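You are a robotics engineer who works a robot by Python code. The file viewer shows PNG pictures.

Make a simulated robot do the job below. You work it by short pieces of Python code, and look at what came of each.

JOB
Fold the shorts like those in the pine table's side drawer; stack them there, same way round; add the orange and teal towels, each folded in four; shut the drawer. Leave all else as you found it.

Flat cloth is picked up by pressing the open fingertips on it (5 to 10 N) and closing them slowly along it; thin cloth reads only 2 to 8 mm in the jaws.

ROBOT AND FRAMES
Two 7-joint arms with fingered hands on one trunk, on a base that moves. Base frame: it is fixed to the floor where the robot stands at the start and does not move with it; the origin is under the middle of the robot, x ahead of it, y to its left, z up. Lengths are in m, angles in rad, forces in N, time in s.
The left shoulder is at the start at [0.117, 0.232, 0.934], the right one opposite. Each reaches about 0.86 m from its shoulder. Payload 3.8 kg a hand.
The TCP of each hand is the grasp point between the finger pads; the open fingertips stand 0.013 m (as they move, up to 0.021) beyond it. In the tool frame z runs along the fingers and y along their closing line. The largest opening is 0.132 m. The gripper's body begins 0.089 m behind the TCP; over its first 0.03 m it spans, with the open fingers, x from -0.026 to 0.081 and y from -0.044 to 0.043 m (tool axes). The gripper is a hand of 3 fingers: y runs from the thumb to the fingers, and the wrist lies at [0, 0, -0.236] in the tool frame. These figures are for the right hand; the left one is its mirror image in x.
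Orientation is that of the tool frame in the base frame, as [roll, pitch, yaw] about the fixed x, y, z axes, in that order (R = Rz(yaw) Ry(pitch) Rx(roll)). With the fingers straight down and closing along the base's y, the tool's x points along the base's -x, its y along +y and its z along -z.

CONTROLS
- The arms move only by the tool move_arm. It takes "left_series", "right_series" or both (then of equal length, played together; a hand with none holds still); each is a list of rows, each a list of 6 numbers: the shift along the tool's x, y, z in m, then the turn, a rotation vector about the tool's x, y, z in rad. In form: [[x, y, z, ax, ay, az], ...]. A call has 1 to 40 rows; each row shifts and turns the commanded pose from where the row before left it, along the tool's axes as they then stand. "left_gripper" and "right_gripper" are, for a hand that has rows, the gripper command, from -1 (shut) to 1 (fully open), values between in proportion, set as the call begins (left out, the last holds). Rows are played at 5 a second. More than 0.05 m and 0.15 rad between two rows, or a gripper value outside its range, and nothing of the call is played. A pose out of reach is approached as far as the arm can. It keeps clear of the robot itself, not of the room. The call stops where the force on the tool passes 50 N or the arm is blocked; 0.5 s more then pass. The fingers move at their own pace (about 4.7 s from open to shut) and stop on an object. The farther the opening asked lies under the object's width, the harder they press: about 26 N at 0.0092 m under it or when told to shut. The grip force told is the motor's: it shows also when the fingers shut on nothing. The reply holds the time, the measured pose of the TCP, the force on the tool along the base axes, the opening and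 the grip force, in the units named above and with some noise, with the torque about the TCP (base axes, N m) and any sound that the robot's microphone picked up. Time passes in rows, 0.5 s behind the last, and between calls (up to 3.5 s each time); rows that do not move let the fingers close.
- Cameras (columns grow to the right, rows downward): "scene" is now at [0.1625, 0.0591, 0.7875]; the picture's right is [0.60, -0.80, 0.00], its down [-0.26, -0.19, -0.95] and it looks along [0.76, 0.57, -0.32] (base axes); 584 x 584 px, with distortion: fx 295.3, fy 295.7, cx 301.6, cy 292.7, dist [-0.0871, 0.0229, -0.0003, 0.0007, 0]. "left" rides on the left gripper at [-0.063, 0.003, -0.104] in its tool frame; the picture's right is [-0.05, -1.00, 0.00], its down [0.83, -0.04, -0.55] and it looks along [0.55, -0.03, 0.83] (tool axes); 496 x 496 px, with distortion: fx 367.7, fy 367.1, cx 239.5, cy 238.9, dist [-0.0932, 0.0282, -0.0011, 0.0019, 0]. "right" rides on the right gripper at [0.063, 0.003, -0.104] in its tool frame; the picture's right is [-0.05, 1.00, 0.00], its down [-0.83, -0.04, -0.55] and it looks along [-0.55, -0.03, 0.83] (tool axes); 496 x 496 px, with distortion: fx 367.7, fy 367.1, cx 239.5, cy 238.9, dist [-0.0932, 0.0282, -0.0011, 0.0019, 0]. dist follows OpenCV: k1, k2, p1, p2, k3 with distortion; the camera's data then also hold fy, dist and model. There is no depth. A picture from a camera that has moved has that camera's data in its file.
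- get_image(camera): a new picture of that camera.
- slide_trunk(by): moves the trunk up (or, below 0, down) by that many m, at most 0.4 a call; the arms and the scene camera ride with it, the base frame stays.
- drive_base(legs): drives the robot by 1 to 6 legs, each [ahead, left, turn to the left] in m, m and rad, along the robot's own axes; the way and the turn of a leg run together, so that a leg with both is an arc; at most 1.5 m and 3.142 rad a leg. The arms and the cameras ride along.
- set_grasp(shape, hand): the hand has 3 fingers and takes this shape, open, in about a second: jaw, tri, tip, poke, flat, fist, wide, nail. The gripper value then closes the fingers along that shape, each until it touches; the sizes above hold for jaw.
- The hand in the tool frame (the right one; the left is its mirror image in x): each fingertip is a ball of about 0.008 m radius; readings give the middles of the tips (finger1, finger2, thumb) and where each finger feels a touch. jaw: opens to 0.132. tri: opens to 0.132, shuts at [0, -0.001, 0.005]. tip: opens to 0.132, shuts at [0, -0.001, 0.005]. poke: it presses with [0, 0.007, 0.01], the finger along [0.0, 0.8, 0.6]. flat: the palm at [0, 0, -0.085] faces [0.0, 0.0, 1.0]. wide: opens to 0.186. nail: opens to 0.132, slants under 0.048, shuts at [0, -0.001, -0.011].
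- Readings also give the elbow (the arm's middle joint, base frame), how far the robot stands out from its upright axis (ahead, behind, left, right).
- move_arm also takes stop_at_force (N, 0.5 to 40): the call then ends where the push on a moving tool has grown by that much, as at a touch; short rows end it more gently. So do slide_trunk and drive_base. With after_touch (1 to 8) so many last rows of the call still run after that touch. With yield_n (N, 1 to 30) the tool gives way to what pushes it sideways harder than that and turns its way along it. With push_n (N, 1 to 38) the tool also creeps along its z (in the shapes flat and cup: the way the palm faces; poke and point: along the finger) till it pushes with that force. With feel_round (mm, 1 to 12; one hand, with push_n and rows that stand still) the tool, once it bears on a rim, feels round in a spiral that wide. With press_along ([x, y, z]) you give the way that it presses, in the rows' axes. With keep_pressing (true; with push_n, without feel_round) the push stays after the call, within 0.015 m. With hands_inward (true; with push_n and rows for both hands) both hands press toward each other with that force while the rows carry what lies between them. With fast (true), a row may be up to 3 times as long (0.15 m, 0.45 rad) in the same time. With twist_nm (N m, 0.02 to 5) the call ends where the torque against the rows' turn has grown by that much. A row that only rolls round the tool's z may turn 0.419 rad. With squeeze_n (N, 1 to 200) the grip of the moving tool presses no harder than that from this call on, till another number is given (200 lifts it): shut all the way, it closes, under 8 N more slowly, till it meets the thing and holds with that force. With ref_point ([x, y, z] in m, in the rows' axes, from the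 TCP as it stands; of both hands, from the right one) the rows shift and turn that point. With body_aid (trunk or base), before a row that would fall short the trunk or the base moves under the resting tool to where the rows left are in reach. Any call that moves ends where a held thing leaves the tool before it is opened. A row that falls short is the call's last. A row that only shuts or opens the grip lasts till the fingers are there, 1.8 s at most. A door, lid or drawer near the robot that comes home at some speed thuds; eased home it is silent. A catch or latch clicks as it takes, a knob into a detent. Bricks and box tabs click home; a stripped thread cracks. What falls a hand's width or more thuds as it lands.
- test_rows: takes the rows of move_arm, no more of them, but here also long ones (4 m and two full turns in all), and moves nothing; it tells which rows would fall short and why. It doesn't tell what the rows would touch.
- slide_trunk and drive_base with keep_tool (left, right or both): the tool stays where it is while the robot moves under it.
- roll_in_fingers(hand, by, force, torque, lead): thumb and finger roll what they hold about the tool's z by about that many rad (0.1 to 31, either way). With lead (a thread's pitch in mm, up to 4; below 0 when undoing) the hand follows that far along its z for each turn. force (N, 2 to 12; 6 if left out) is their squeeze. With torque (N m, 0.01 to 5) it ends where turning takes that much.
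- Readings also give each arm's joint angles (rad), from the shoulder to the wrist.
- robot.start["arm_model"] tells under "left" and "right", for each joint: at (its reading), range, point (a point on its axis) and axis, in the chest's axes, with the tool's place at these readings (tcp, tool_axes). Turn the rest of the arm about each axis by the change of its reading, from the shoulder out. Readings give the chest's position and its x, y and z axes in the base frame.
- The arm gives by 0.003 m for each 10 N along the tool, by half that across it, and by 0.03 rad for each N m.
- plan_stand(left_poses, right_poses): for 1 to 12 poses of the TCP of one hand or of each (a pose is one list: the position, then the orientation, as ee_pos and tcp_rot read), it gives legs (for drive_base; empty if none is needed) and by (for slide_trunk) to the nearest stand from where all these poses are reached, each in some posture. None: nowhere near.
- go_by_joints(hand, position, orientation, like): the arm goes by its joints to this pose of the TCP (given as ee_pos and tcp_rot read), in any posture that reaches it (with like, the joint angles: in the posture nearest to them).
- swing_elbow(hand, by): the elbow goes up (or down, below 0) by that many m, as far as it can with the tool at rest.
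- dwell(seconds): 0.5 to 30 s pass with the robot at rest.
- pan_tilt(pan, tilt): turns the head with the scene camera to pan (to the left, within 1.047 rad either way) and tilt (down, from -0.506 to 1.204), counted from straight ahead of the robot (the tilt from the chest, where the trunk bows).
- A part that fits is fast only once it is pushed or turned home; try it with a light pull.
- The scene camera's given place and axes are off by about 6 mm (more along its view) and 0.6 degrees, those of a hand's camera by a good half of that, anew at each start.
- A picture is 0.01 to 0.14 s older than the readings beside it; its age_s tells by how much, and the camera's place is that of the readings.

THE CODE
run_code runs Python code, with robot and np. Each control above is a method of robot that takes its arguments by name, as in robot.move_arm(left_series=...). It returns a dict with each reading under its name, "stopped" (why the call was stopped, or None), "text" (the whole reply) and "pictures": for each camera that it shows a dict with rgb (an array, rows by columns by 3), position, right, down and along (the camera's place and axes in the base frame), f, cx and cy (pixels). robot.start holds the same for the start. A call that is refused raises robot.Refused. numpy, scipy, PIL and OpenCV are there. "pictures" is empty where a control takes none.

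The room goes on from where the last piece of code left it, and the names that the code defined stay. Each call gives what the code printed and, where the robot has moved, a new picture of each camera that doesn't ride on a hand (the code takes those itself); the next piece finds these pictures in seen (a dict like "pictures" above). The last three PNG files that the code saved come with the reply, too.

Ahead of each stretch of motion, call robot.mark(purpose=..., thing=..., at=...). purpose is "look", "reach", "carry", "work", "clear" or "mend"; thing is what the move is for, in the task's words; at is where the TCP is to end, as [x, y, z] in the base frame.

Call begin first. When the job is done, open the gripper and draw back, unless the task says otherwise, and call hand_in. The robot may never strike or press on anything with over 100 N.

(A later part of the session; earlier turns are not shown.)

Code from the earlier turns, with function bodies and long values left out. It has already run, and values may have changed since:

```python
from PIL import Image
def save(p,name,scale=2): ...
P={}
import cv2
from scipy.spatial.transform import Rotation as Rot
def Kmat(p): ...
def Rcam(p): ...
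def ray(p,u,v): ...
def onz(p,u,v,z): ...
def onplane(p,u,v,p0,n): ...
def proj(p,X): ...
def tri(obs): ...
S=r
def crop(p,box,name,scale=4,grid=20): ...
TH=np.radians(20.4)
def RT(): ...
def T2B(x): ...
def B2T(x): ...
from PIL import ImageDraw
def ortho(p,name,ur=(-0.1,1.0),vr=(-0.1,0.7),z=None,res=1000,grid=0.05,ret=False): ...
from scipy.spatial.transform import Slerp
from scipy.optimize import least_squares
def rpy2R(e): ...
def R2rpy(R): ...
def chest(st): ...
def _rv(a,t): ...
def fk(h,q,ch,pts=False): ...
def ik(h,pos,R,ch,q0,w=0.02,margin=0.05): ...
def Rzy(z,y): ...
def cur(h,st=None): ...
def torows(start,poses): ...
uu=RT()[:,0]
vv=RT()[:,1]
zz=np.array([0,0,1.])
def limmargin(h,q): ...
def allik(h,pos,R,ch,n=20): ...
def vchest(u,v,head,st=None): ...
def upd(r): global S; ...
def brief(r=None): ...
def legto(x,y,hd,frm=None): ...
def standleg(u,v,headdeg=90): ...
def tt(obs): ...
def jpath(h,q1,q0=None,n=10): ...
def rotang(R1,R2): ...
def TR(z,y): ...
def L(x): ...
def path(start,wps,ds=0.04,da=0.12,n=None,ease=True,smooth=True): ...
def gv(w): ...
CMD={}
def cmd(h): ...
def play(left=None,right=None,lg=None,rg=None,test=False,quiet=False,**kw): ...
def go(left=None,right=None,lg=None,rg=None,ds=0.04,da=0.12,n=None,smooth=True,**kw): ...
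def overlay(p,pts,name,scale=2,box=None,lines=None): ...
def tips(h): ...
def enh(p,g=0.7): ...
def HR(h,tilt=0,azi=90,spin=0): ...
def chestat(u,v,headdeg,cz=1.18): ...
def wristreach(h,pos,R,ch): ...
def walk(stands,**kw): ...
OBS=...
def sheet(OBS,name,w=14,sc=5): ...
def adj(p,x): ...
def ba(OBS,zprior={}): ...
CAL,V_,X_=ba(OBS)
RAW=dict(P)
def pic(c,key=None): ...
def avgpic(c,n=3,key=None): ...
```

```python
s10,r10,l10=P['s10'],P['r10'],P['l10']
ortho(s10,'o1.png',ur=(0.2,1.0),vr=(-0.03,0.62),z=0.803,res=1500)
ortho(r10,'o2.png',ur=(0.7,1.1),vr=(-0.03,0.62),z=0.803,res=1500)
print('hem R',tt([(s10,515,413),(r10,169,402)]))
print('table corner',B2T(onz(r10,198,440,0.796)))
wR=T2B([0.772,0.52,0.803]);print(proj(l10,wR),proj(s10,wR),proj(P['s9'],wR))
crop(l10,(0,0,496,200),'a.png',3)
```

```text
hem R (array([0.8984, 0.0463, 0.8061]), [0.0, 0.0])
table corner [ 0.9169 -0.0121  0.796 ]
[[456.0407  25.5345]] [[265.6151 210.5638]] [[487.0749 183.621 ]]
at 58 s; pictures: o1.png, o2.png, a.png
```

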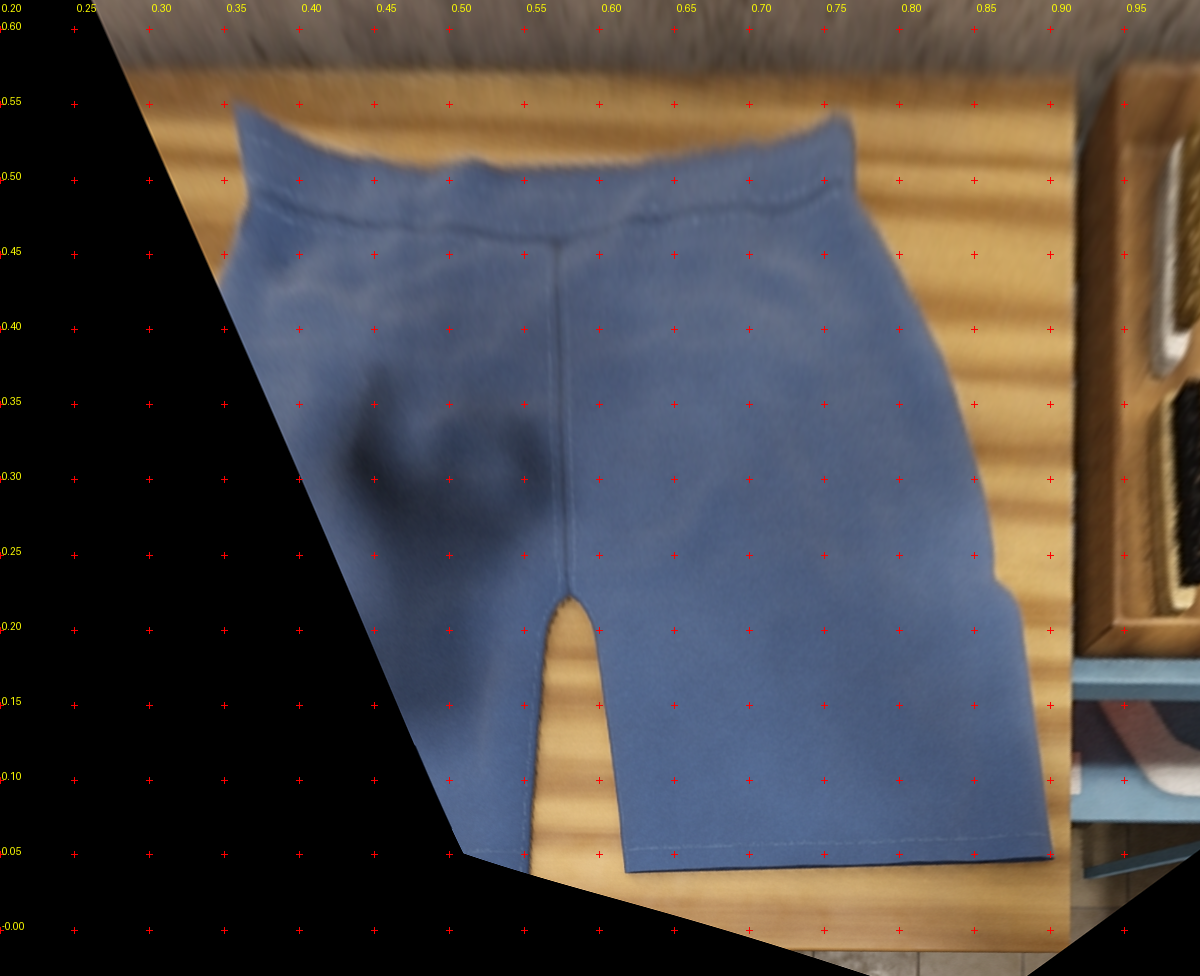

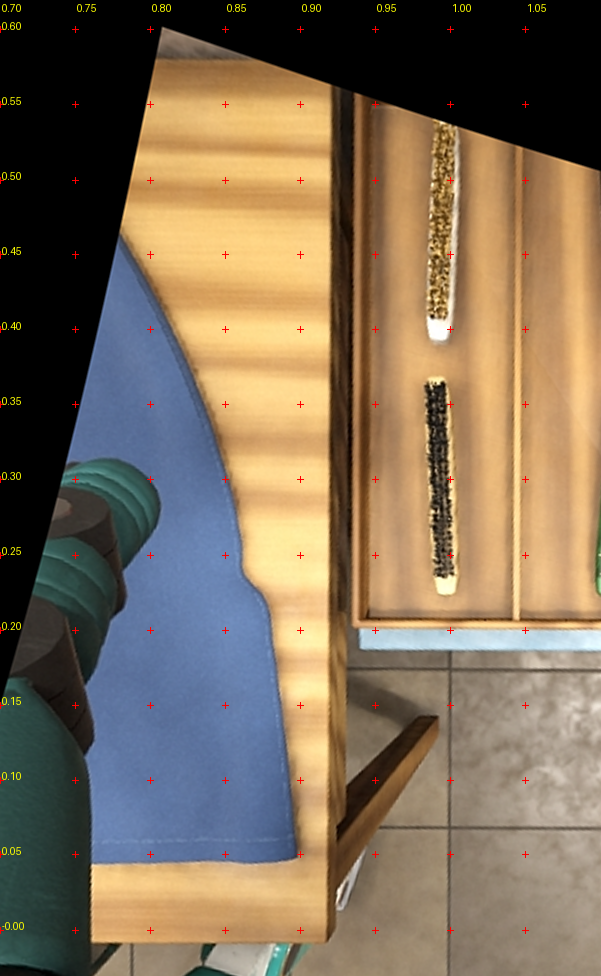

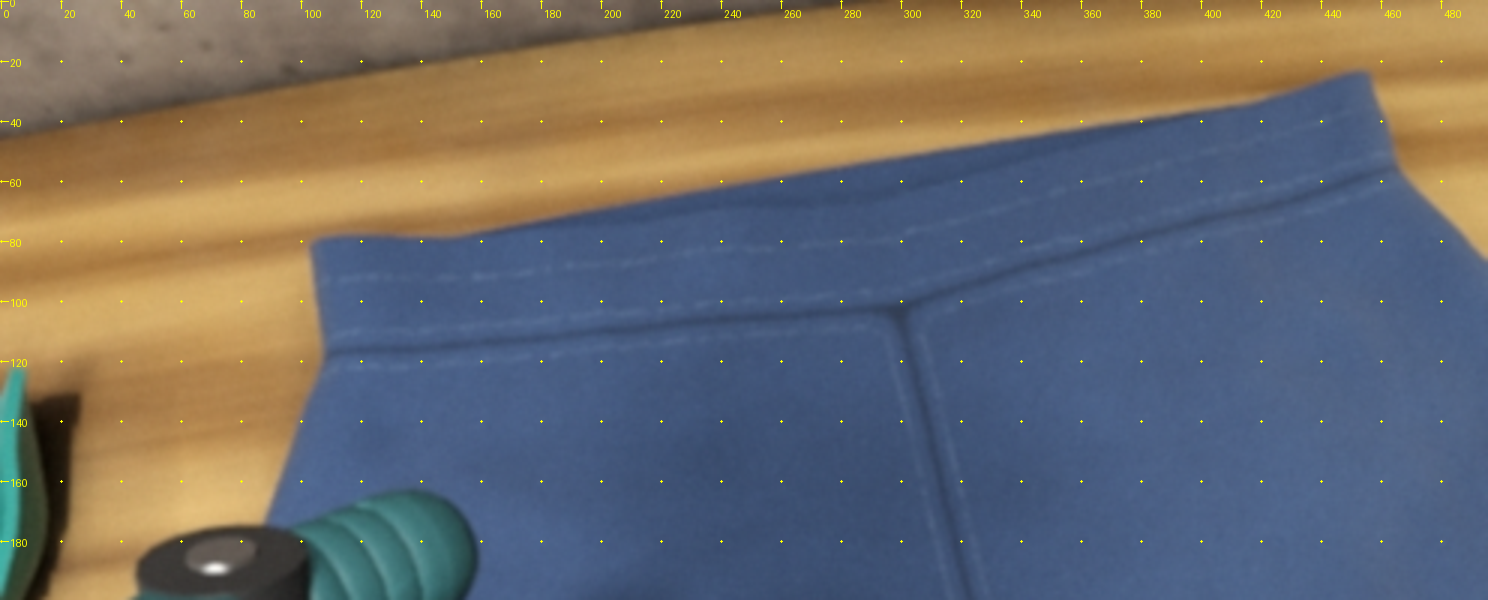

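```python
robot.mark(purpose="reach",thing="shorts (right waist and hem corners)",at=L(T2B([0.752,0.48,0.81])))
r=upd(robot.slide_trunk(by=-0.10));CMD.clear();brief(r);print(S['chest position'],S['chest axes'],S['stands out'])
def stand():
    x,y,hd=S['robot x, y, heading'];b=B2T([x,y,0]);return b[0],b[1],np.degrees(hd-TH)
def equiv(pose,st):
    """pose meant for stand st, expressed for the present stand"""
    u0,v0,h0=stand();Rr=Rot.from_euler('z',np.radians(h0-st[2])).as_matrix()
    return T2B([u0,v0,0])+Rr@(pose[0]-T2B([st[0],st[1],0])),Rr@pose[1]
def W(u,v,z,R): return (T2B([u,v,z]),R)
RL=HR('left',18,85,-5);RR=HR('right',0,0,0)
l0_=[W(0.752,0.48,0.86,RL),W(0.752,0.48,0.81,RL),W(0.71,0.48,0.92,RL)]
r0_=[W(0.88,0.08,0.86,RR),W(0.88,0.08,0.81,RR),W(0.74,0.09,1.02,HR('right',10,180,0))]
play(left=l0_,right=r0_,test=True)
for st in [(0.36,-0.22,78),(0.32,-0.23,80),(0.40,-0.22,85),(0.33,-0.2,74)]:
    for tl in (0,25):
        le=[equiv(W(0.45,0.48,0.92,HR('left',25,70,0)),st),equiv(W(0.40,0.475,0.83,HR('left',30,60,0)),st)]
        re=[equiv(W(0.42,0.08,1.02,HR('right',10,180,0)),st),equiv(W(0.29,0.07,0.83,HR('right',tl,180,0)),st)]
        print(st,tl);play(left=l0_+le,right=r0_+re,test=True)
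```

```text
t 59.7 stopped: None
  left T [0.4768 0.2961 0.8651] F [ 0.1046  0.2812 -0.5   ] w 0.0595 gf 0.1 q [0.749, 1.059, -0.033, 2.508, 0.906, -1.906, 2.578]
  right T [1.0358 0.2043 1.0211] F [0.1286 0.0589 0.    ] w 0.1318 gf 0.1 q [1.381, 1.567, -0.38, 2.225, 1.419, -1.557, 2.538]
  base T [ 0.6216 -0.2036] head 74.0 chest z 1.0767
   stops so far 1
[1.2723, 0.1467, 1.0767] [[-0.0644, 0.8924, -0.4467], [-0.9974, -0.072, 0.0], [-0.0321, 0.4455, 0.8947]] [0.54, 0.28, 0.57, 0.6]
TEST: every row is in reach
(0.36, -0.22, 78) 0
TEST: every row is in reach
(0.36, -0.22, 78) 25
TEST: every row is in reach
(0.32, -0.23, 80) 0
TEST: every row is in reach
(0.32, -0.23, 80) 25
TEST: every row is in reach
(0.4, -0.22, 85) 0
TEST: right hand would fall short: row 5 (row 5: joint 1, 7 at its end (1 is at the shoulder); short by 0.162 m and 0.122 rad; another posture of the arm reaches the last pose; with body_aid the robot looks for a place from which the rows are in reach)
(0.4, -0.22, 85) 25
TEST: every row is in reach
(0.33, -0.2, 74) 0
TEST: every row is in reach
(0.33, -0.2, 74) 25
TEST: every row is in reach
at 60 s; pictures: scene
```

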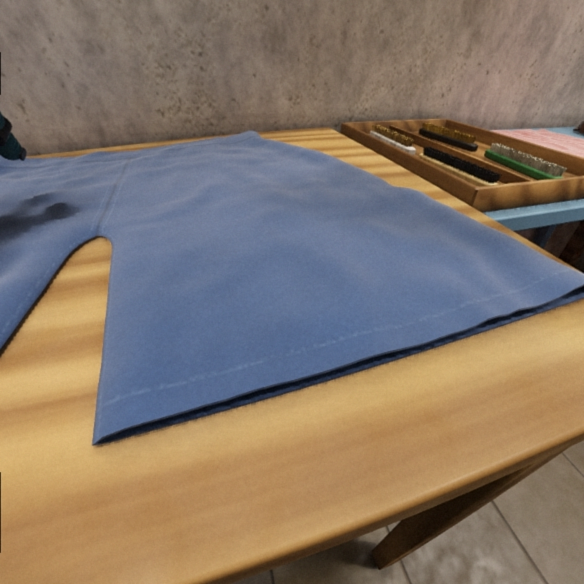

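```python
r=go(left=[W(0.62,0.40,0.90,HR('left',25,80,-8)),W(0.752,0.48,0.85,RL)],right=[W(0.90,0.10,0.92,HR('right',8,90,0)),W(0.877,0.078,0.85,RR)],lg=gv(0.036),rg=gv(0.036),n=15)
def tipsdown(h,z): 
    t=tips(h);t2=t.copy();t2[:,2]=z;return list(t)+list(t2)
overlay(avgpic('left',2,'l11'),tipsdown('left',0.803)+[T2B([0.768,0.513,0.81])],'a.png')
overlay(avgpic('right',2,'r11'),tipsdown('right',0.803)+[T2B([0.898,0.046,0.803])],'b.png')
print(B2T(tips('left')),B2T(tips('right')))
```

```text
t 63.2 stopped: None
  left T [0.7514 0.4817 0.8481] F [-0.024   0.2223 -0.2   ] w 0.0355 gf 0.0 q [1.714, 0.442, -0.702, 1.038, 0.771, -1.679, 2.498]
  right T [0.878  0.0785 0.848 ] F [0.0349 0.0937 0.2   ] w 0.0362 gf 0.0 q [1.473, 1.148, -0.84, 2.442, 1.553, -1.768, 2.876]
  base T [ 0.6216 -0.2036] head 74.0 chest z 1.0764
   left joints allow a turn about the tool's z of [5.585, -1.222]
   right joints allow a turn about the tool's z of [0.0, -5.76]
   stops so far 1
[[0.727  0.4961 0.8475]
 [0.7239 0.4741 0.8398]
 [0.778  0.4809 0.8449]] [[0.9037 0.0906 0.843 ]
 [0.9039 0.0662 0.8432]
 [0.8512 0.0787 0.8443]]
at 63 s; pictures: scene, a.png, b.png
```

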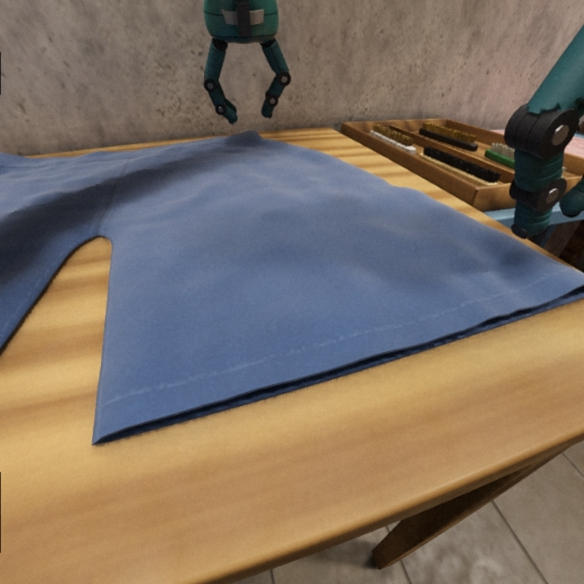

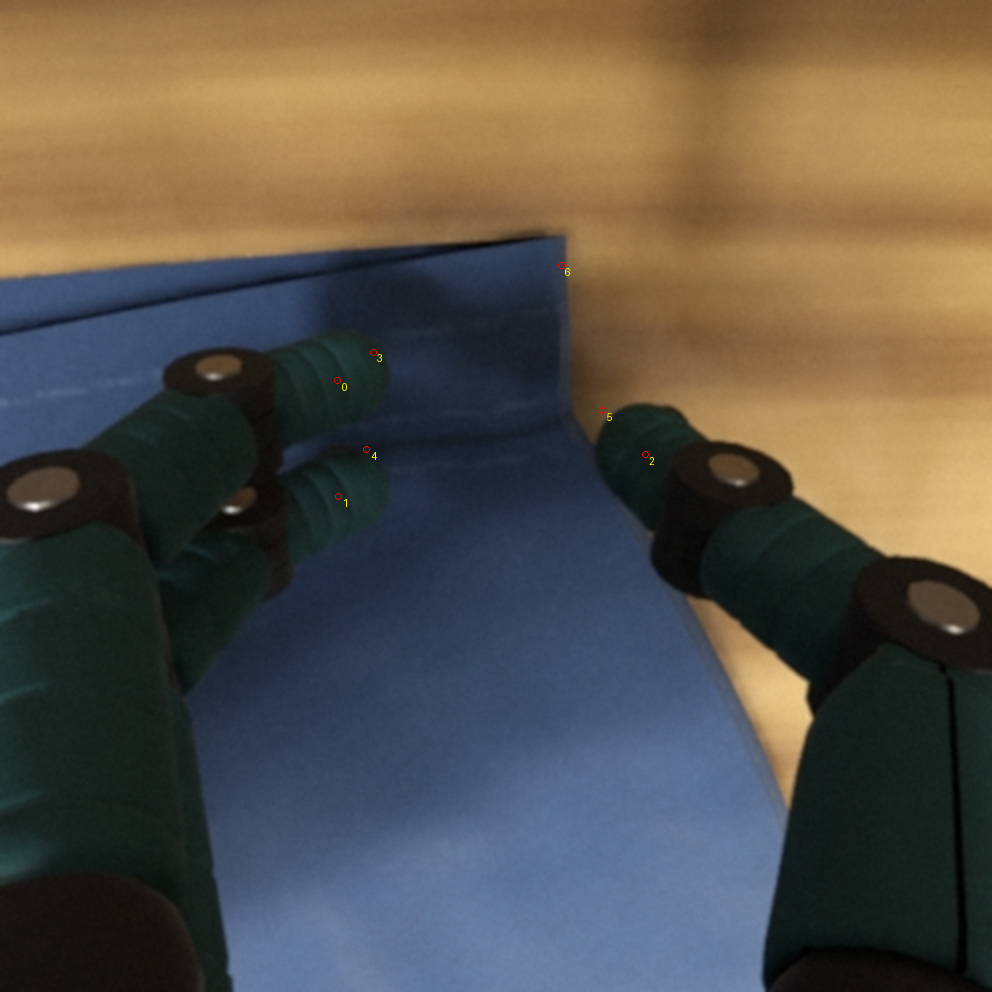

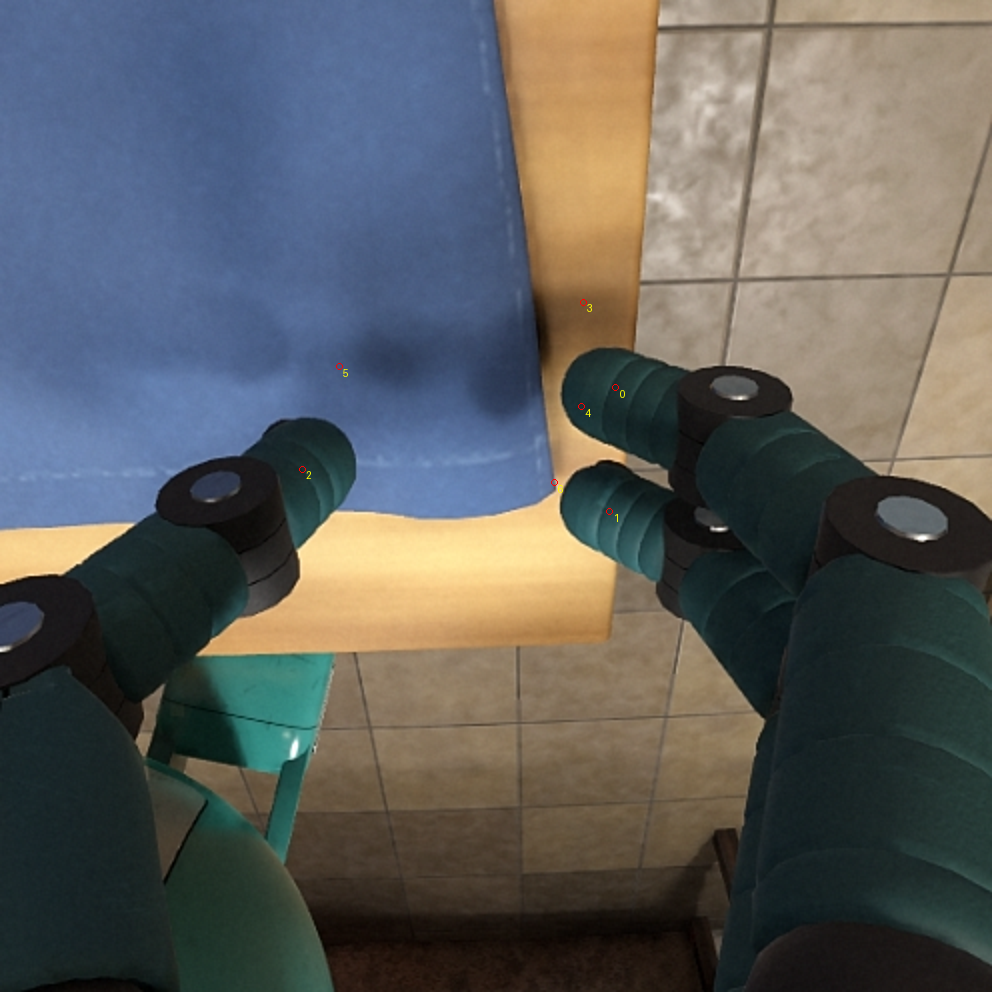

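```python
def Rt(axis,deg): 
    a={'u':uu,'v':vv,'z':zz}[axis] if isinstance(axis,str) else RT()@np.array(axis,float)/np.linalg.norm(axis)
    return Rot.from_rotvec(a*np.radians(deg)).as_matrix()
RL2=Rt('v',3)@RL
r=go(left=[W(0.753,0.486,0.817,RL2)],right=[W(0.877,0.078,0.814,RR)],n=3,quiet=True)
brief(r)
def hold(h,n): return [cmd(h)]*n
r=play(left=hold('left',5),right=hold('right',5),push_n=6)
print(B2T(tips('left')),B2T(tips('right')))
save(pic('left'),'a.png',1);save(pic('right'),'b.png',1)
```

```text
t 64.5 stopped: None
  left T [0.752  0.4862 0.8147] F [-0.0108 -0.316   0.4   ] w 0.0355 gf 0.1 q [1.716, 0.398, -0.766, 0.925, 0.756, -1.616, 2.473]
  right T [0.8771 0.0785 0.8145] F [-0.0325 -0.9481  8.2   ] w 0.0368 gf 0.0 q [1.393, 1.136, -0.892, 2.436, 1.433, -1.721, 2.847]
  base T [ 0.6216 -0.2036] head 74.0 chest z 1.0772
   left joints allow a turn about the tool's z of [5.585, -1.047]
   right joints allow a turn about the tool's z of [0.175, -5.76]
   stops so far 1
t 65.8 stopped: None
  left T [0.7515 0.4869 0.8133] F [-1.1526 -2.2386  5.6   ] w 0.0355 gf 0.1 q [1.717, 0.393, -0.766, 0.913, 0.752, -1.614, 2.47]
  right T [0.8776 0.0784 0.8147] F [1.8374 0.0635 5.6   ] w 0.0368 gf 0.1 q [1.391, 1.14, -0.888, 2.433, 1.438, -1.717, 2.843]
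  base T [ 0.6217 -0.2035] head 74.0 chest z 1.0772
   left_mean force [-0.01, -1.78, 3.8]
   right_mean force [0.59, 0.26, 6.64]
   left joints allow a turn about the tool's z of [5.585, -1.047]
   right joints allow a turn about the tool's z of [0.175, -5.76]
   stops so far 1
[[0.7271 0.5013 0.8142]
 [0.7236 0.4792 0.8067]
 [0.7778 0.4862 0.8086]] [[0.9032 0.0905 0.8094]
 [0.9034 0.0661 0.8096]
 [0.8509 0.078  0.8104]]
at 66 s; pictures: scene, a.png, b.png
```

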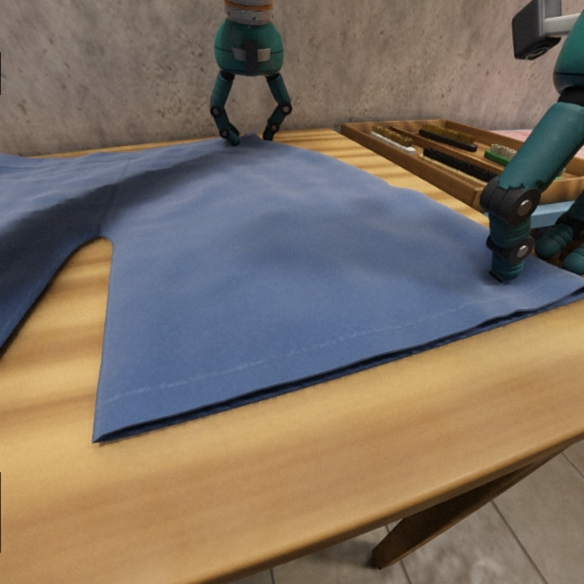

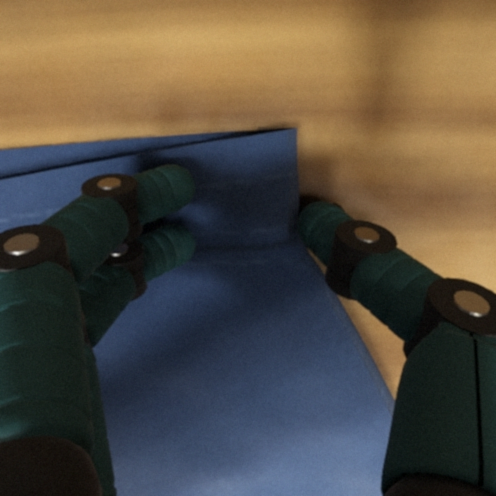

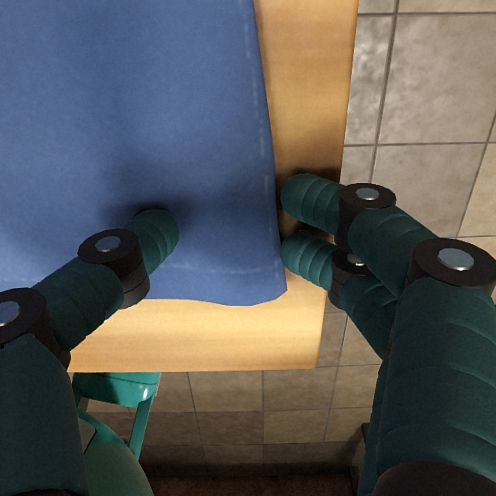

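```python
r=play(left=hold('left',10),right=hold('right',10),push_n=6,lg=-1,rg=-1)
print(S['left_fingertips'],S['right_fingertips'])
save(pic('left'),'a.png',1);save(pic('right'),'b.png',1)
```

```text
t 70.3 stopped: None
  left T [0.7512 0.4885 0.811 ] F [-2.5128 -1.306   5.4   ] w 0.0 gf 25.9 q [1.716, 0.391, -0.764, 0.904, 0.75, -1.606, 2.463]
  right T [0.877  0.0787 0.8139] F [-1.2557  1.2138  5.6   ] w 0.0054 gf 26.1 q [1.391, 1.134, -0.892, 2.431, 1.433, -1.721, 2.847]
  base T [ 0.6217 -0.2035] head 74.0 chest z 1.0771
   left_mean force [-1.78, -2.16, 5.9]
   right_mean force [-1.62, 0.83, 5.87]
   left joints allow a turn about the tool's z of [5.585, -1.047]
   right joints allow a turn about the tool's z of [0.175, -5.76]
   stops so far 1
[[-0.0114, -0.0001, 0.0041], [0.0126, 0.0097, 0.0005], [0.0009, 0.005, 0.0007]] [[0.0126, -0.0014, 0.0031], [-0.0115, -0.0007, 0.0043], [0.0002, -0.0161, 0.0015]]
at 70 s; pictures: scene, a.png, b.png
```

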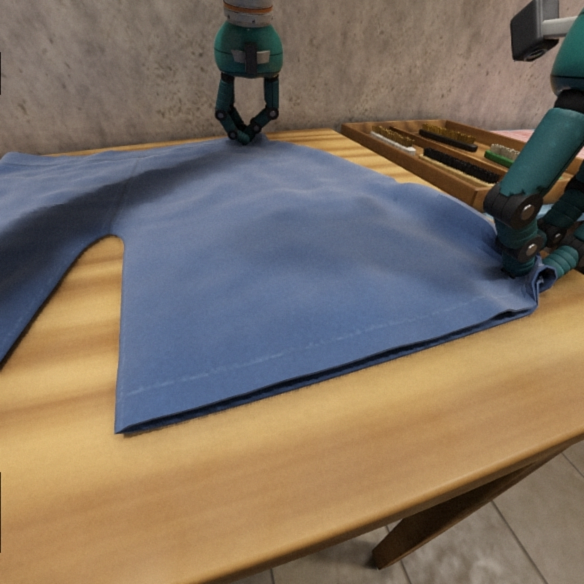

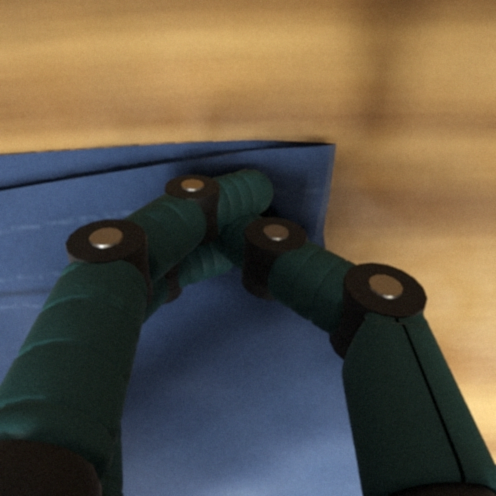

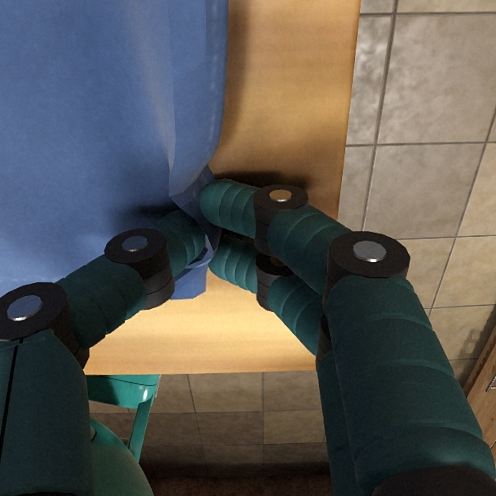

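```python
p=pic('left');c=B2T(onz(p,335,144,0.806));c2=B2T(onz(p,326,240,0.803));print(c,c2)
RL3=Rt('v',4.5)@HR('left',7,90,0)
gL=W(c[0]-0.014,c[1]-0.026,0.816,RL3)
t=play(left=[W(c[0]-0.014,c[1]-0.026,0.83,RL3),gL],test=True)
q,e1,e2=ik('left',*gL,chest(S),np.array(S['left_joint angles']));print(q,e1,e2,wristreach('left',*gL,chest(S)))
```

```text
[0.7815 0.5158 0.806 ] [0.7798 0.4824 0.803 ]
TEST: left hand would fall short: row 1, 2 (row 1: the arm is stretched; short by 0.004 m and 0.035 rad; the last pose is in reach with the trunk moved by -0.05 m; with body_aid the robot looks for a place from which the rows are in reach)
[ 1.9782  0.1647 -0.7521  0.1933  0.8593 -1.4984  2.2654] 0.004763370997417901 0.027857379291455577 0.6330796145899997
at 70 s; pictures: scene
```

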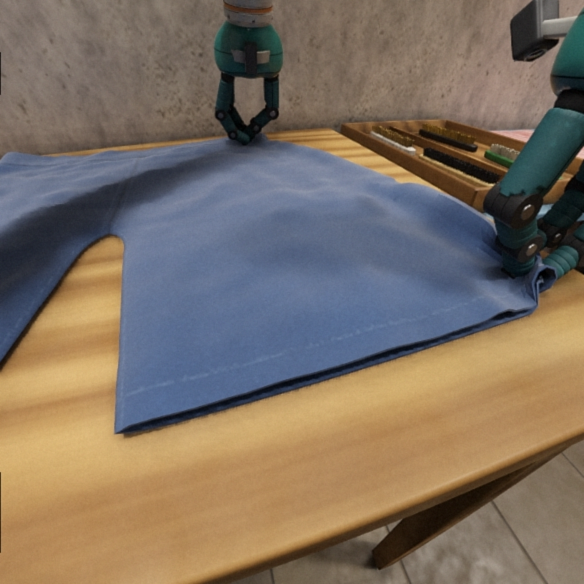

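```python
robot.mark(purpose="mend",thing="shorts (right waist corner, regrip)",at=L(T2B([0.768,0.492,0.815])))
p0,R0=cur('left')
RL3=Rt('v',-3.5)@HR('left',13,90,180)
def spinz(R,deg): return R@Rot.from_euler('z',np.radians(deg)).as_matrix()
pre=T2B([0.768,0.492,0.84])
for sg in(1,-1):
    w=[(p0+zz*0.025,R0),(pre,spinz(R0,sg*90)),(pre,RL3),W(0.768,0.492,0.815,RL3)]
    print(sg);play(left=w,test=True)
```

```text
1
TEST: every row is in reach
-1
TEST: left hand would fall short: row 2, 3, 4 (row 2: joint 7 at its end (1 is at the shoulder); short by 0.003 m and 0.262 rad; another posture of the arm reaches the last pose; with body_aid the robot looks for a place from which the rows are in reach)
at 70 s; pictures: scene
```

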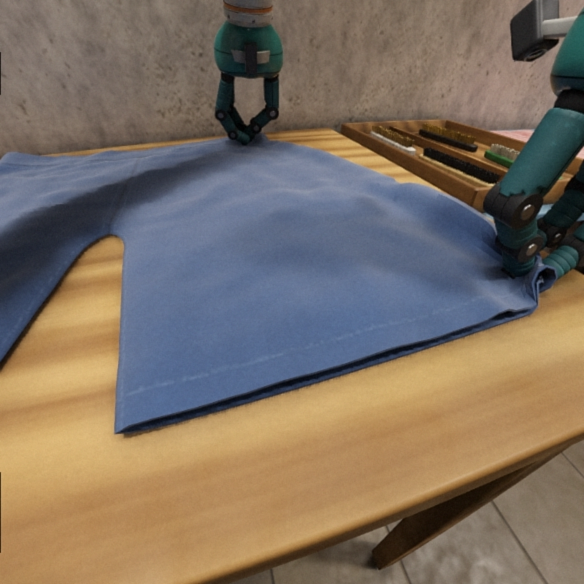

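```python
CMD.pop('left',None)
ps=path(cur('left'),[(p0+zz*0.03,R0),(pre,spinz(R0,90)),(pre,RL3)],ds=0.02,da=0.4)
print(len(ps))
r=play(left=ps,lg=gv(0.038),fast=True)
overlay(avgpic('left',2,'l12'),tipsdown('left',0.803),'a.png');print(B2T(tips('left')))
```

```text
11
t 72.9 stopped: None
  left T [0.7678 0.4927 0.8365] F [-0.0589  0.1286 -0.2   ] w 0.0378 gf 0.1 q [1.873, 0.447, -1.016, 0.777, 1.133, -1.478, -0.586]
  right T [0.8772 0.0788 0.8139] F [-1.5825  0.9086  6.    ] w 0.0054 gf 25.9 q [1.391, 1.134, -0.894, 2.431, 1.433, -1.721, 2.847]
  base T [ 0.6217 -0.2035] head 74.0 chest z 1.0773
   left joints allow a turn about the tool's z of [2.443, -3.665]
   stops so far 1
[[0.7957 0.4815 0.8301]
 [0.7949 0.506  0.8356]
 [0.7395 0.4932 0.8303]]
at 73 s; pictures: scene, a.png
```

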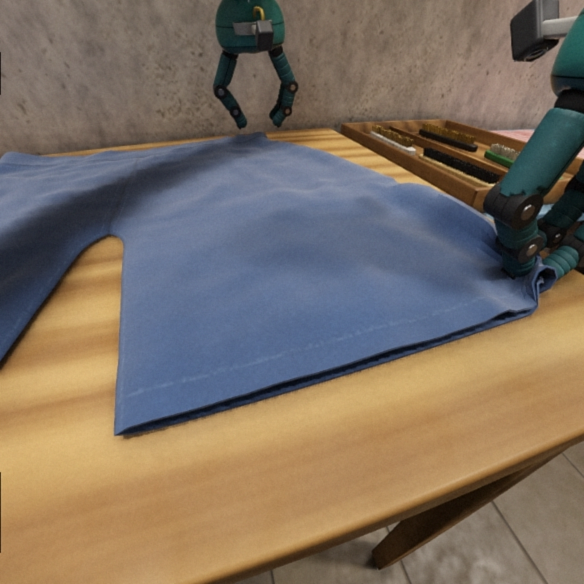

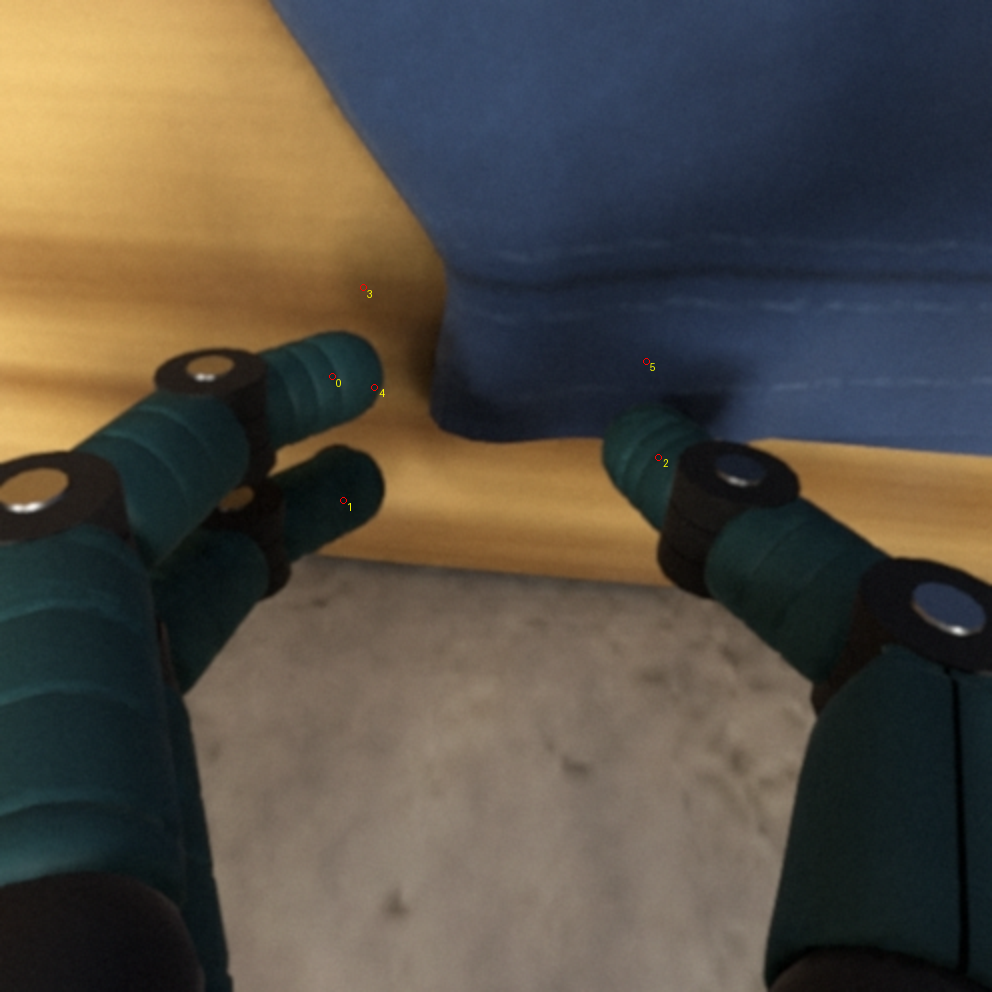

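```python
r=go(left=[W(0.764,0.491,0.817,RL3)],n=2,quiet=True)
r=play(left=hold('left',4),push_n=7);print(B2T(tips('left')),np.array(S['left_moment'])@RT())
p0,R0=cmd('left')
r=play(left=[(p0,Rt('v',-3*min(1,(i+1)/6))@R0) for i in range(9)],push_n=7,lg=-1)
print(B2T(tips('left')),S['left_fingertips'])
save(pic('left'),'a.png',1)
```

```text
t 74.7 stopped: None
  left T [0.7636 0.4919 0.8132] F [-0.6623 -1.7808  6.3   ] w 0.0381 gf 0.0 q [1.848, 0.454, -1.066, 0.787, 1.154, -1.433, -0.569]
  right T [0.8771 0.0787 0.8139] F [-1.4671  1.5058  5.7   ] w 0.0054 gf 26.1 q [1.391, 1.134, -0.892, 2.431, 1.433, -1.721, 2.847]
  base T [ 0.6216 -0.2036] head 74.0 chest z 1.077
   left_mean force [0.08, -1.31, 4.38]
   right_mean force [-1.7, 0.7, 5.64]
   left joints allow a turn about the tool's z of [2.443, -3.665]
   stops so far 1
[[0.7916 0.4808 0.8068]
 [0.7907 0.5053 0.8123]
 [0.7354 0.4922 0.807 ]] [-0.0567  0.1918  0.06  ]
t 77.0 stopped: None
  left T [0.7636 0.4922 0.8144] F [-1.8134 -0.2858  6.4   ] w 0.0118 gf 25.9 q [1.82, 0.497, -1.04, 0.862, 1.161, -1.407, -0.543]
  right T [0.877  0.0787 0.8139] F [-1.1619  1.179   5.7   ] w 0.0054 gf 25.9 q [1.393, 1.134, -0.892, 2.431, 1.433, -1.721, 2.847]
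  base T [ 0.6217 -0.2035] head 74.0 chest z 1.077
   left_mean force [-0.48, 0.06, 7.03]
   right_mean force [-1.78, 0.73, 5.72]
   left joints allow a turn about the tool's z of [2.443, -3.665]
   stops so far 1
[[0.7657 0.481  0.8069]
 [0.7626 0.5054 0.8129]
 [0.7378 0.493  0.809 ]] [[-0.0127, 0.0012, 0.0048], [0.0125, -0.0011, 0.0044], [0.0003, -0.0262, 0.0026]]
at 77 s; pictures: scene, a.png
```

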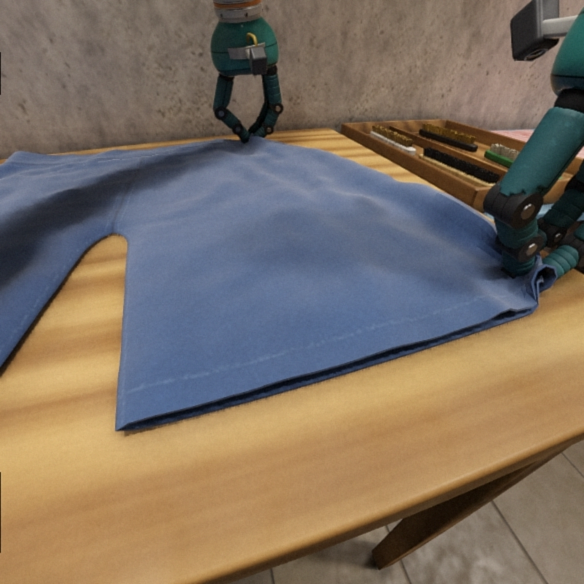

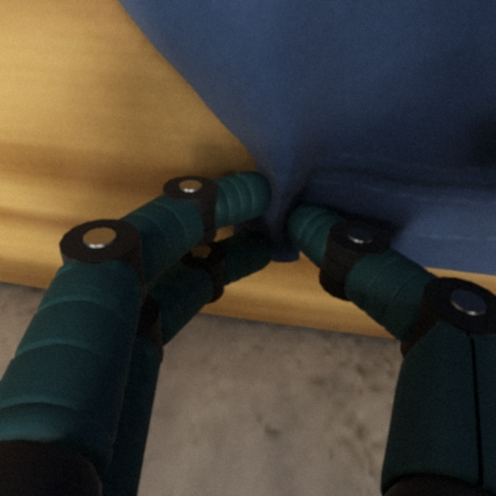

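```python
CU=0.579
def arc(h,rad,a0,a1,v0,v1,R0,R1,n,du=0.0,zc=0.812,cu=CU):
    sl=Slerp([0,1],Rot.from_matrix([R0,R1]));out=[]
    for t in np.linspace(0,1,n+1)[1:]:
        a=np.radians(a0+(a1-a0)*t); out.append(W(cu+du+rad*np.cos(a),v0+(v1-v0)*t,zc+rad*np.sin(a),sl(t).as_matrix()))
    return out
pL,RLc=cur('left');pR,RRc=cur('right')
RLa=HR('left',25,70,180);RRa=HR('right',12,130,0)
A_l=[W(0.758,0.491,0.845,RLc),W(0.742,0.49,0.88,HR('left',20,75,180)),W(0.718,0.488,0.908,RLa)]
A_r=[W(0.868,0.079,0.86,RRc),W(0.835,0.079,0.94,HR('right',5,130,0)),W(0.785,0.078,1.0,HR('right',10,130,0)),W(0.725,0.077,1.04,RRa)]
st=(0.34,-0.2035,74)
for RRe,nm in [(HR('right',0,0,0),'0'),(HR('right',12,0,0),'12+u'),(HR('right',20,-30,0),'20'),(HR('right',25,0,-20),'25')]:
    le=[equiv(W(0.41,0.485,0.86,HR('left',35,40,180)),st),equiv(W(0.395,0.483,0.83,HR('left',38,35,180)),st)]
    re=[equiv(W(0.34,0.07,0.95,HR('right',0,0,0)),st),equiv(W(0.29,0.065,0.83,RRe),st)]
    print(nm);play(left=A_l+A_l[-1:]+le,right=A_r+re,test=True)
```

```text
0
TEST: every row is in reach
12+u
TEST: every row is in reach
20
TEST: every row is in reach
25
TEST: right hand would fall short: row 6 (row 6: joint 1, 7 at its end (1 is at the shoulder); short by 0.12 m and 0.524 rad; the last pose is in reach with the trunk moved by 0.05 m; with body_aid the robot looks for a place from which the rows are in reach)
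at 77 s; pictures: scene
```

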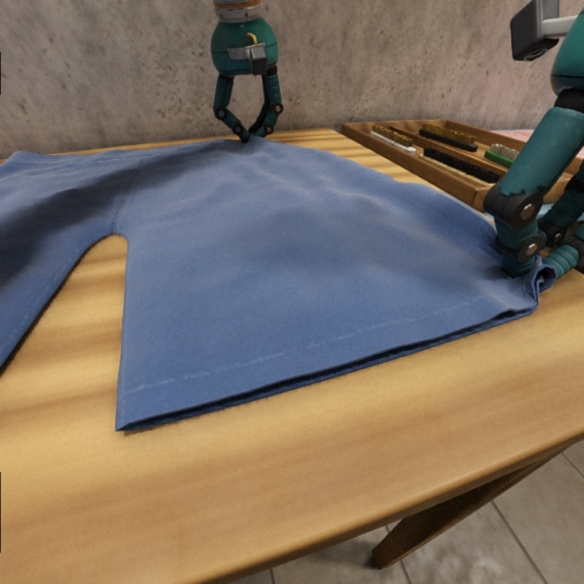

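```python
robot.mark(purpose="work",thing="shorts (fold right half onto left)",at=L(T2B([0.40,0.485,0.83])))
CMD.clear()
r=go(left=A_l,right=A_r,ds=0.025)
save(pic('left'),'a.png',1);save(pic('right'),'b.png',1)
```

```text
t 80.3 stopped: None
  left T [0.7187 0.4884 0.9035] F [ 0.2006 -0.6081 -0.6   ] w 0.0074 gf 26.3 q [1.817, 0.768, -0.998, 1.328, 1.117, -1.484, -0.379]
  right T [0.7256 0.0781 1.0364] F [-0.1898  0.9241 -1.1   ] w 0.0038 gf 26.5 q [2.806, 1.058, -1.578, 2.293, 2.19, -1.173, 3.011]
  base T [ 0.6217 -0.2035] head 74.0 chest z 1.0778
   left joints allow a turn about the tool's z of [2.618, -4.538]
   right joints allow a turn about the tool's z of [0.0, -6.283]
   stops so far 1
at 81 s; pictures: scene, a.png, b.png
```

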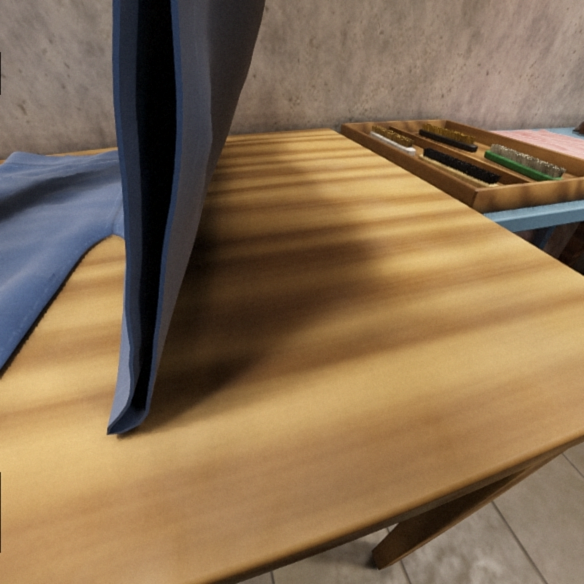

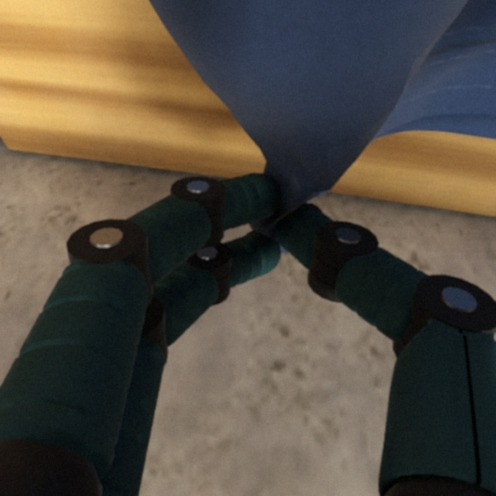

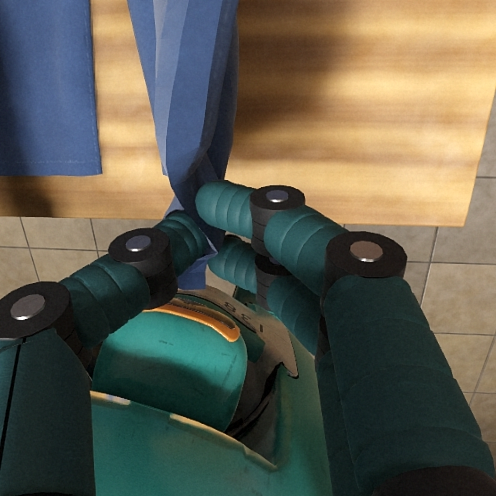

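```python
p=pic('right');print(B2T(onz(p,101,174,0.801)))
for RRe,nm in [(HR('right',0,0,0),'0'),(HR('right',12,0,0),'12+u'),(HR('right',18,-30,15),'20')]:
    le=[equiv(W(0.41,0.485,0.86,HR('left',35,40,180)),st),equiv(W(0.395,0.483,0.83,HR('left',38,35,180)),st)]
    re=[equiv(W(0.34,0.07,0.95,HR('right',0,0,0)),st),equiv(W(0.29,0.065,0.83,RRe),st)]
    print(nm);play(left=le,right=re,test=True)
r=walk([(0.345,-0.2035,74)])
r=upd(robot.pan_tilt(pan=0.35,tilt=0.45))
save(avgpic('scene',2,'s13'),'c.png');save(pic('left','l13'),'a.png',1);save(pic('right','r13'),'b.png',1)
```

```text
[0.5523 0.0385 0.801 ]
0
TEST: every row is in reach
12+u
TEST: every row is in reach
20
TEST: every row is in reach
t 87.7 stopped: None
  left T [0.4444 0.4874 0.9035] F [ 0.1309 -0.7955 -0.6   ] w 0.0074 gf 26.7 q [1.819, 0.768, -1.0, 1.325, 1.117, -1.484, -0.38]
  right T [0.4533 0.0762 1.0362] F [-0.2835  0.959  -1.    ] w 0.0038 gf 25.8 q [2.805, 1.056, -1.578, 2.293, 2.189, -1.173, 3.012]
  base T [ 0.3548 -0.212 ] head 73.8 chest z 1.0778
   stops so far 1
at 89 s; pictures: scene, c.png, a.png, b.png
```

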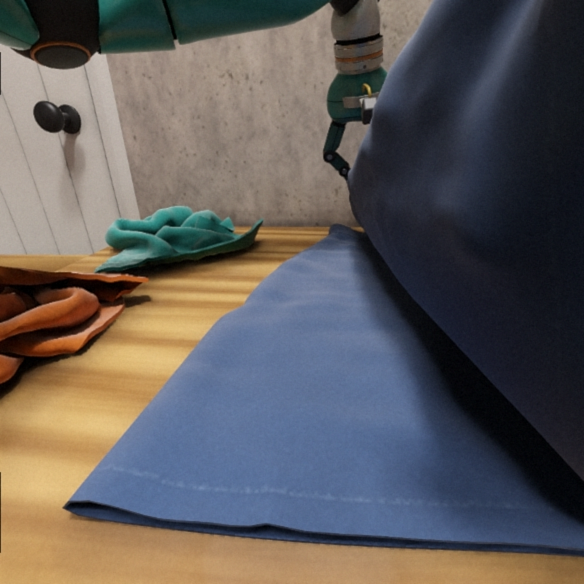

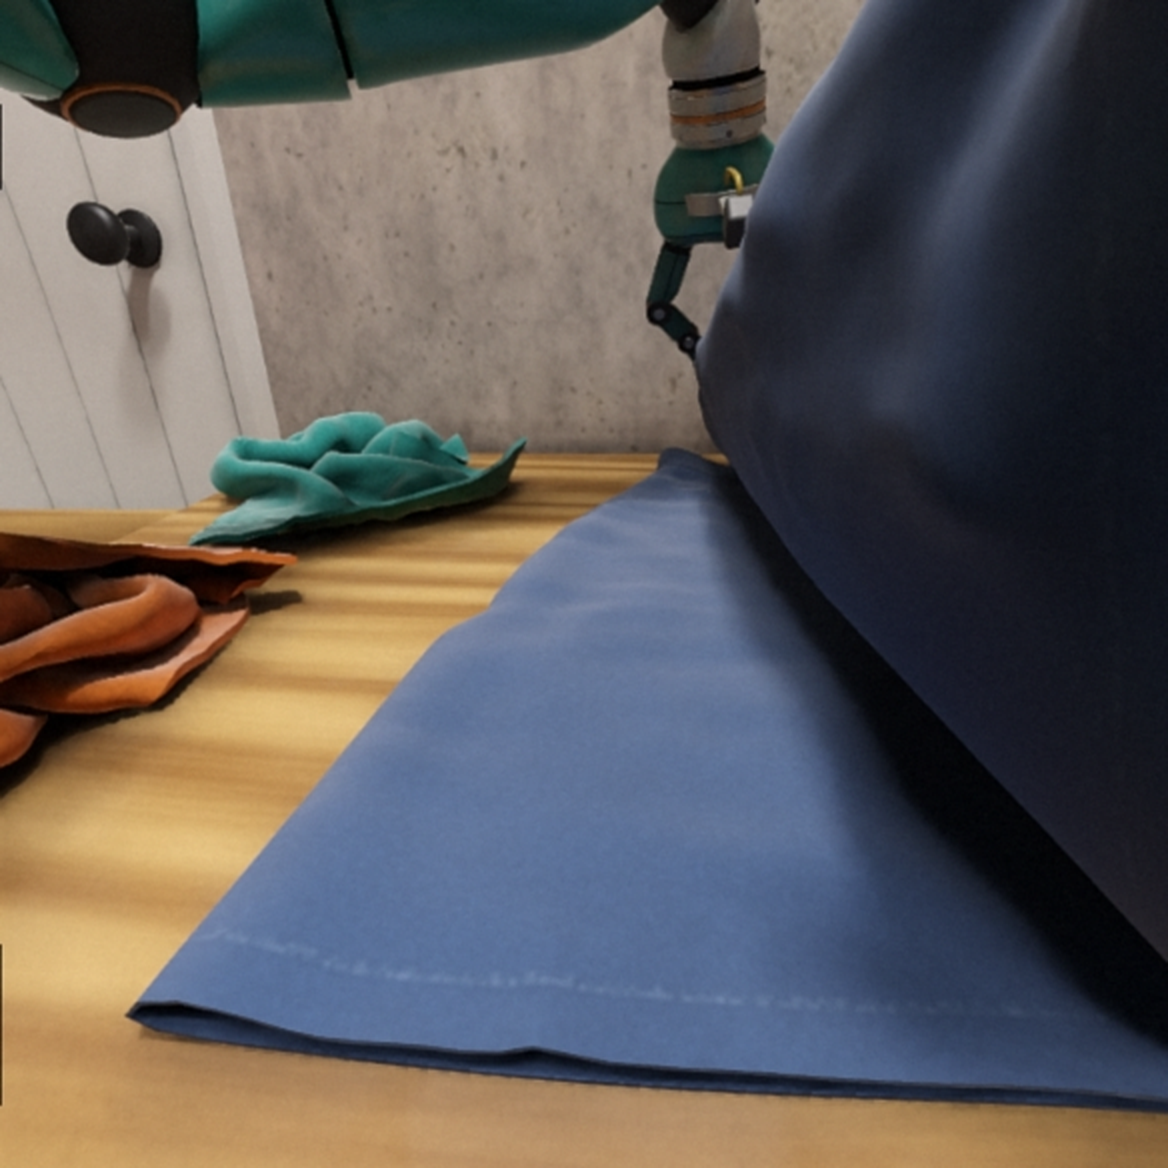

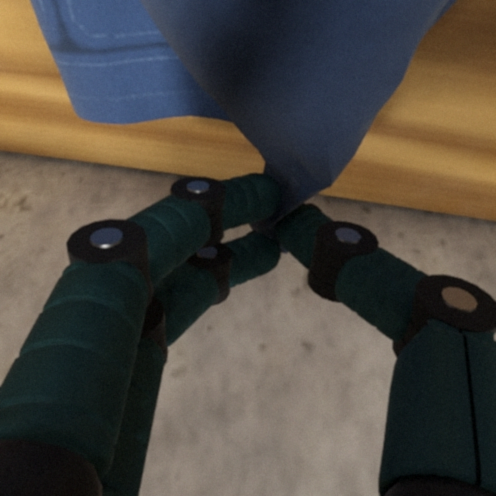

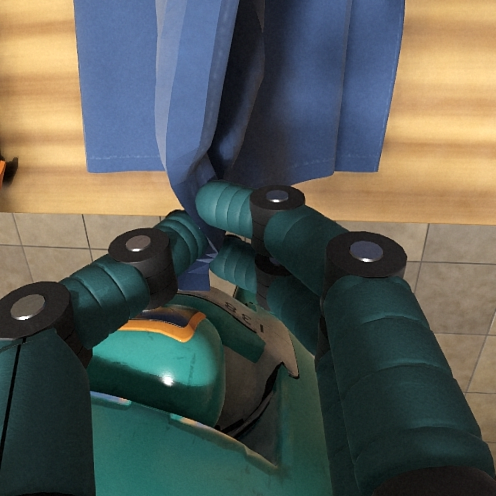

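```python
s13,l13,r13=P['s13'],P['l13'],P['r13']
print('hem L',tt([(s13,63,507),(r13,87,171)]))
print('waist L',B2T(onz(s13,332,225,0.815)))
print('waist fold',B2T(onz(l13,76,119,0.81)))
print('r inner hem',B2T(onz(r13,380,171,0.802)),B2T(onz(r13,334,174,0.805)))
ortho(r13,'o1.png',ur=(0.2,0.7),vr=(-0.03,0.4),z=0.803,res=1500)
ortho(s13,'o2.png',ur=(0.2,0.7),vr=(-0.03,0.6),z=0.803,res=1500)
```

```text
hem L (array([0.2695, 0.0413, 0.8073]), [0.0009, 0.0009])
waist L [0.3986 0.5251 0.815 ]
waist fold [0.5639 0.5289 0.81  ]
r inner hem [0.5539 0.0388 0.802 ] [0.5121 0.0364 0.805 ]
at 89 s; pictures: o1.png, o2.png
```

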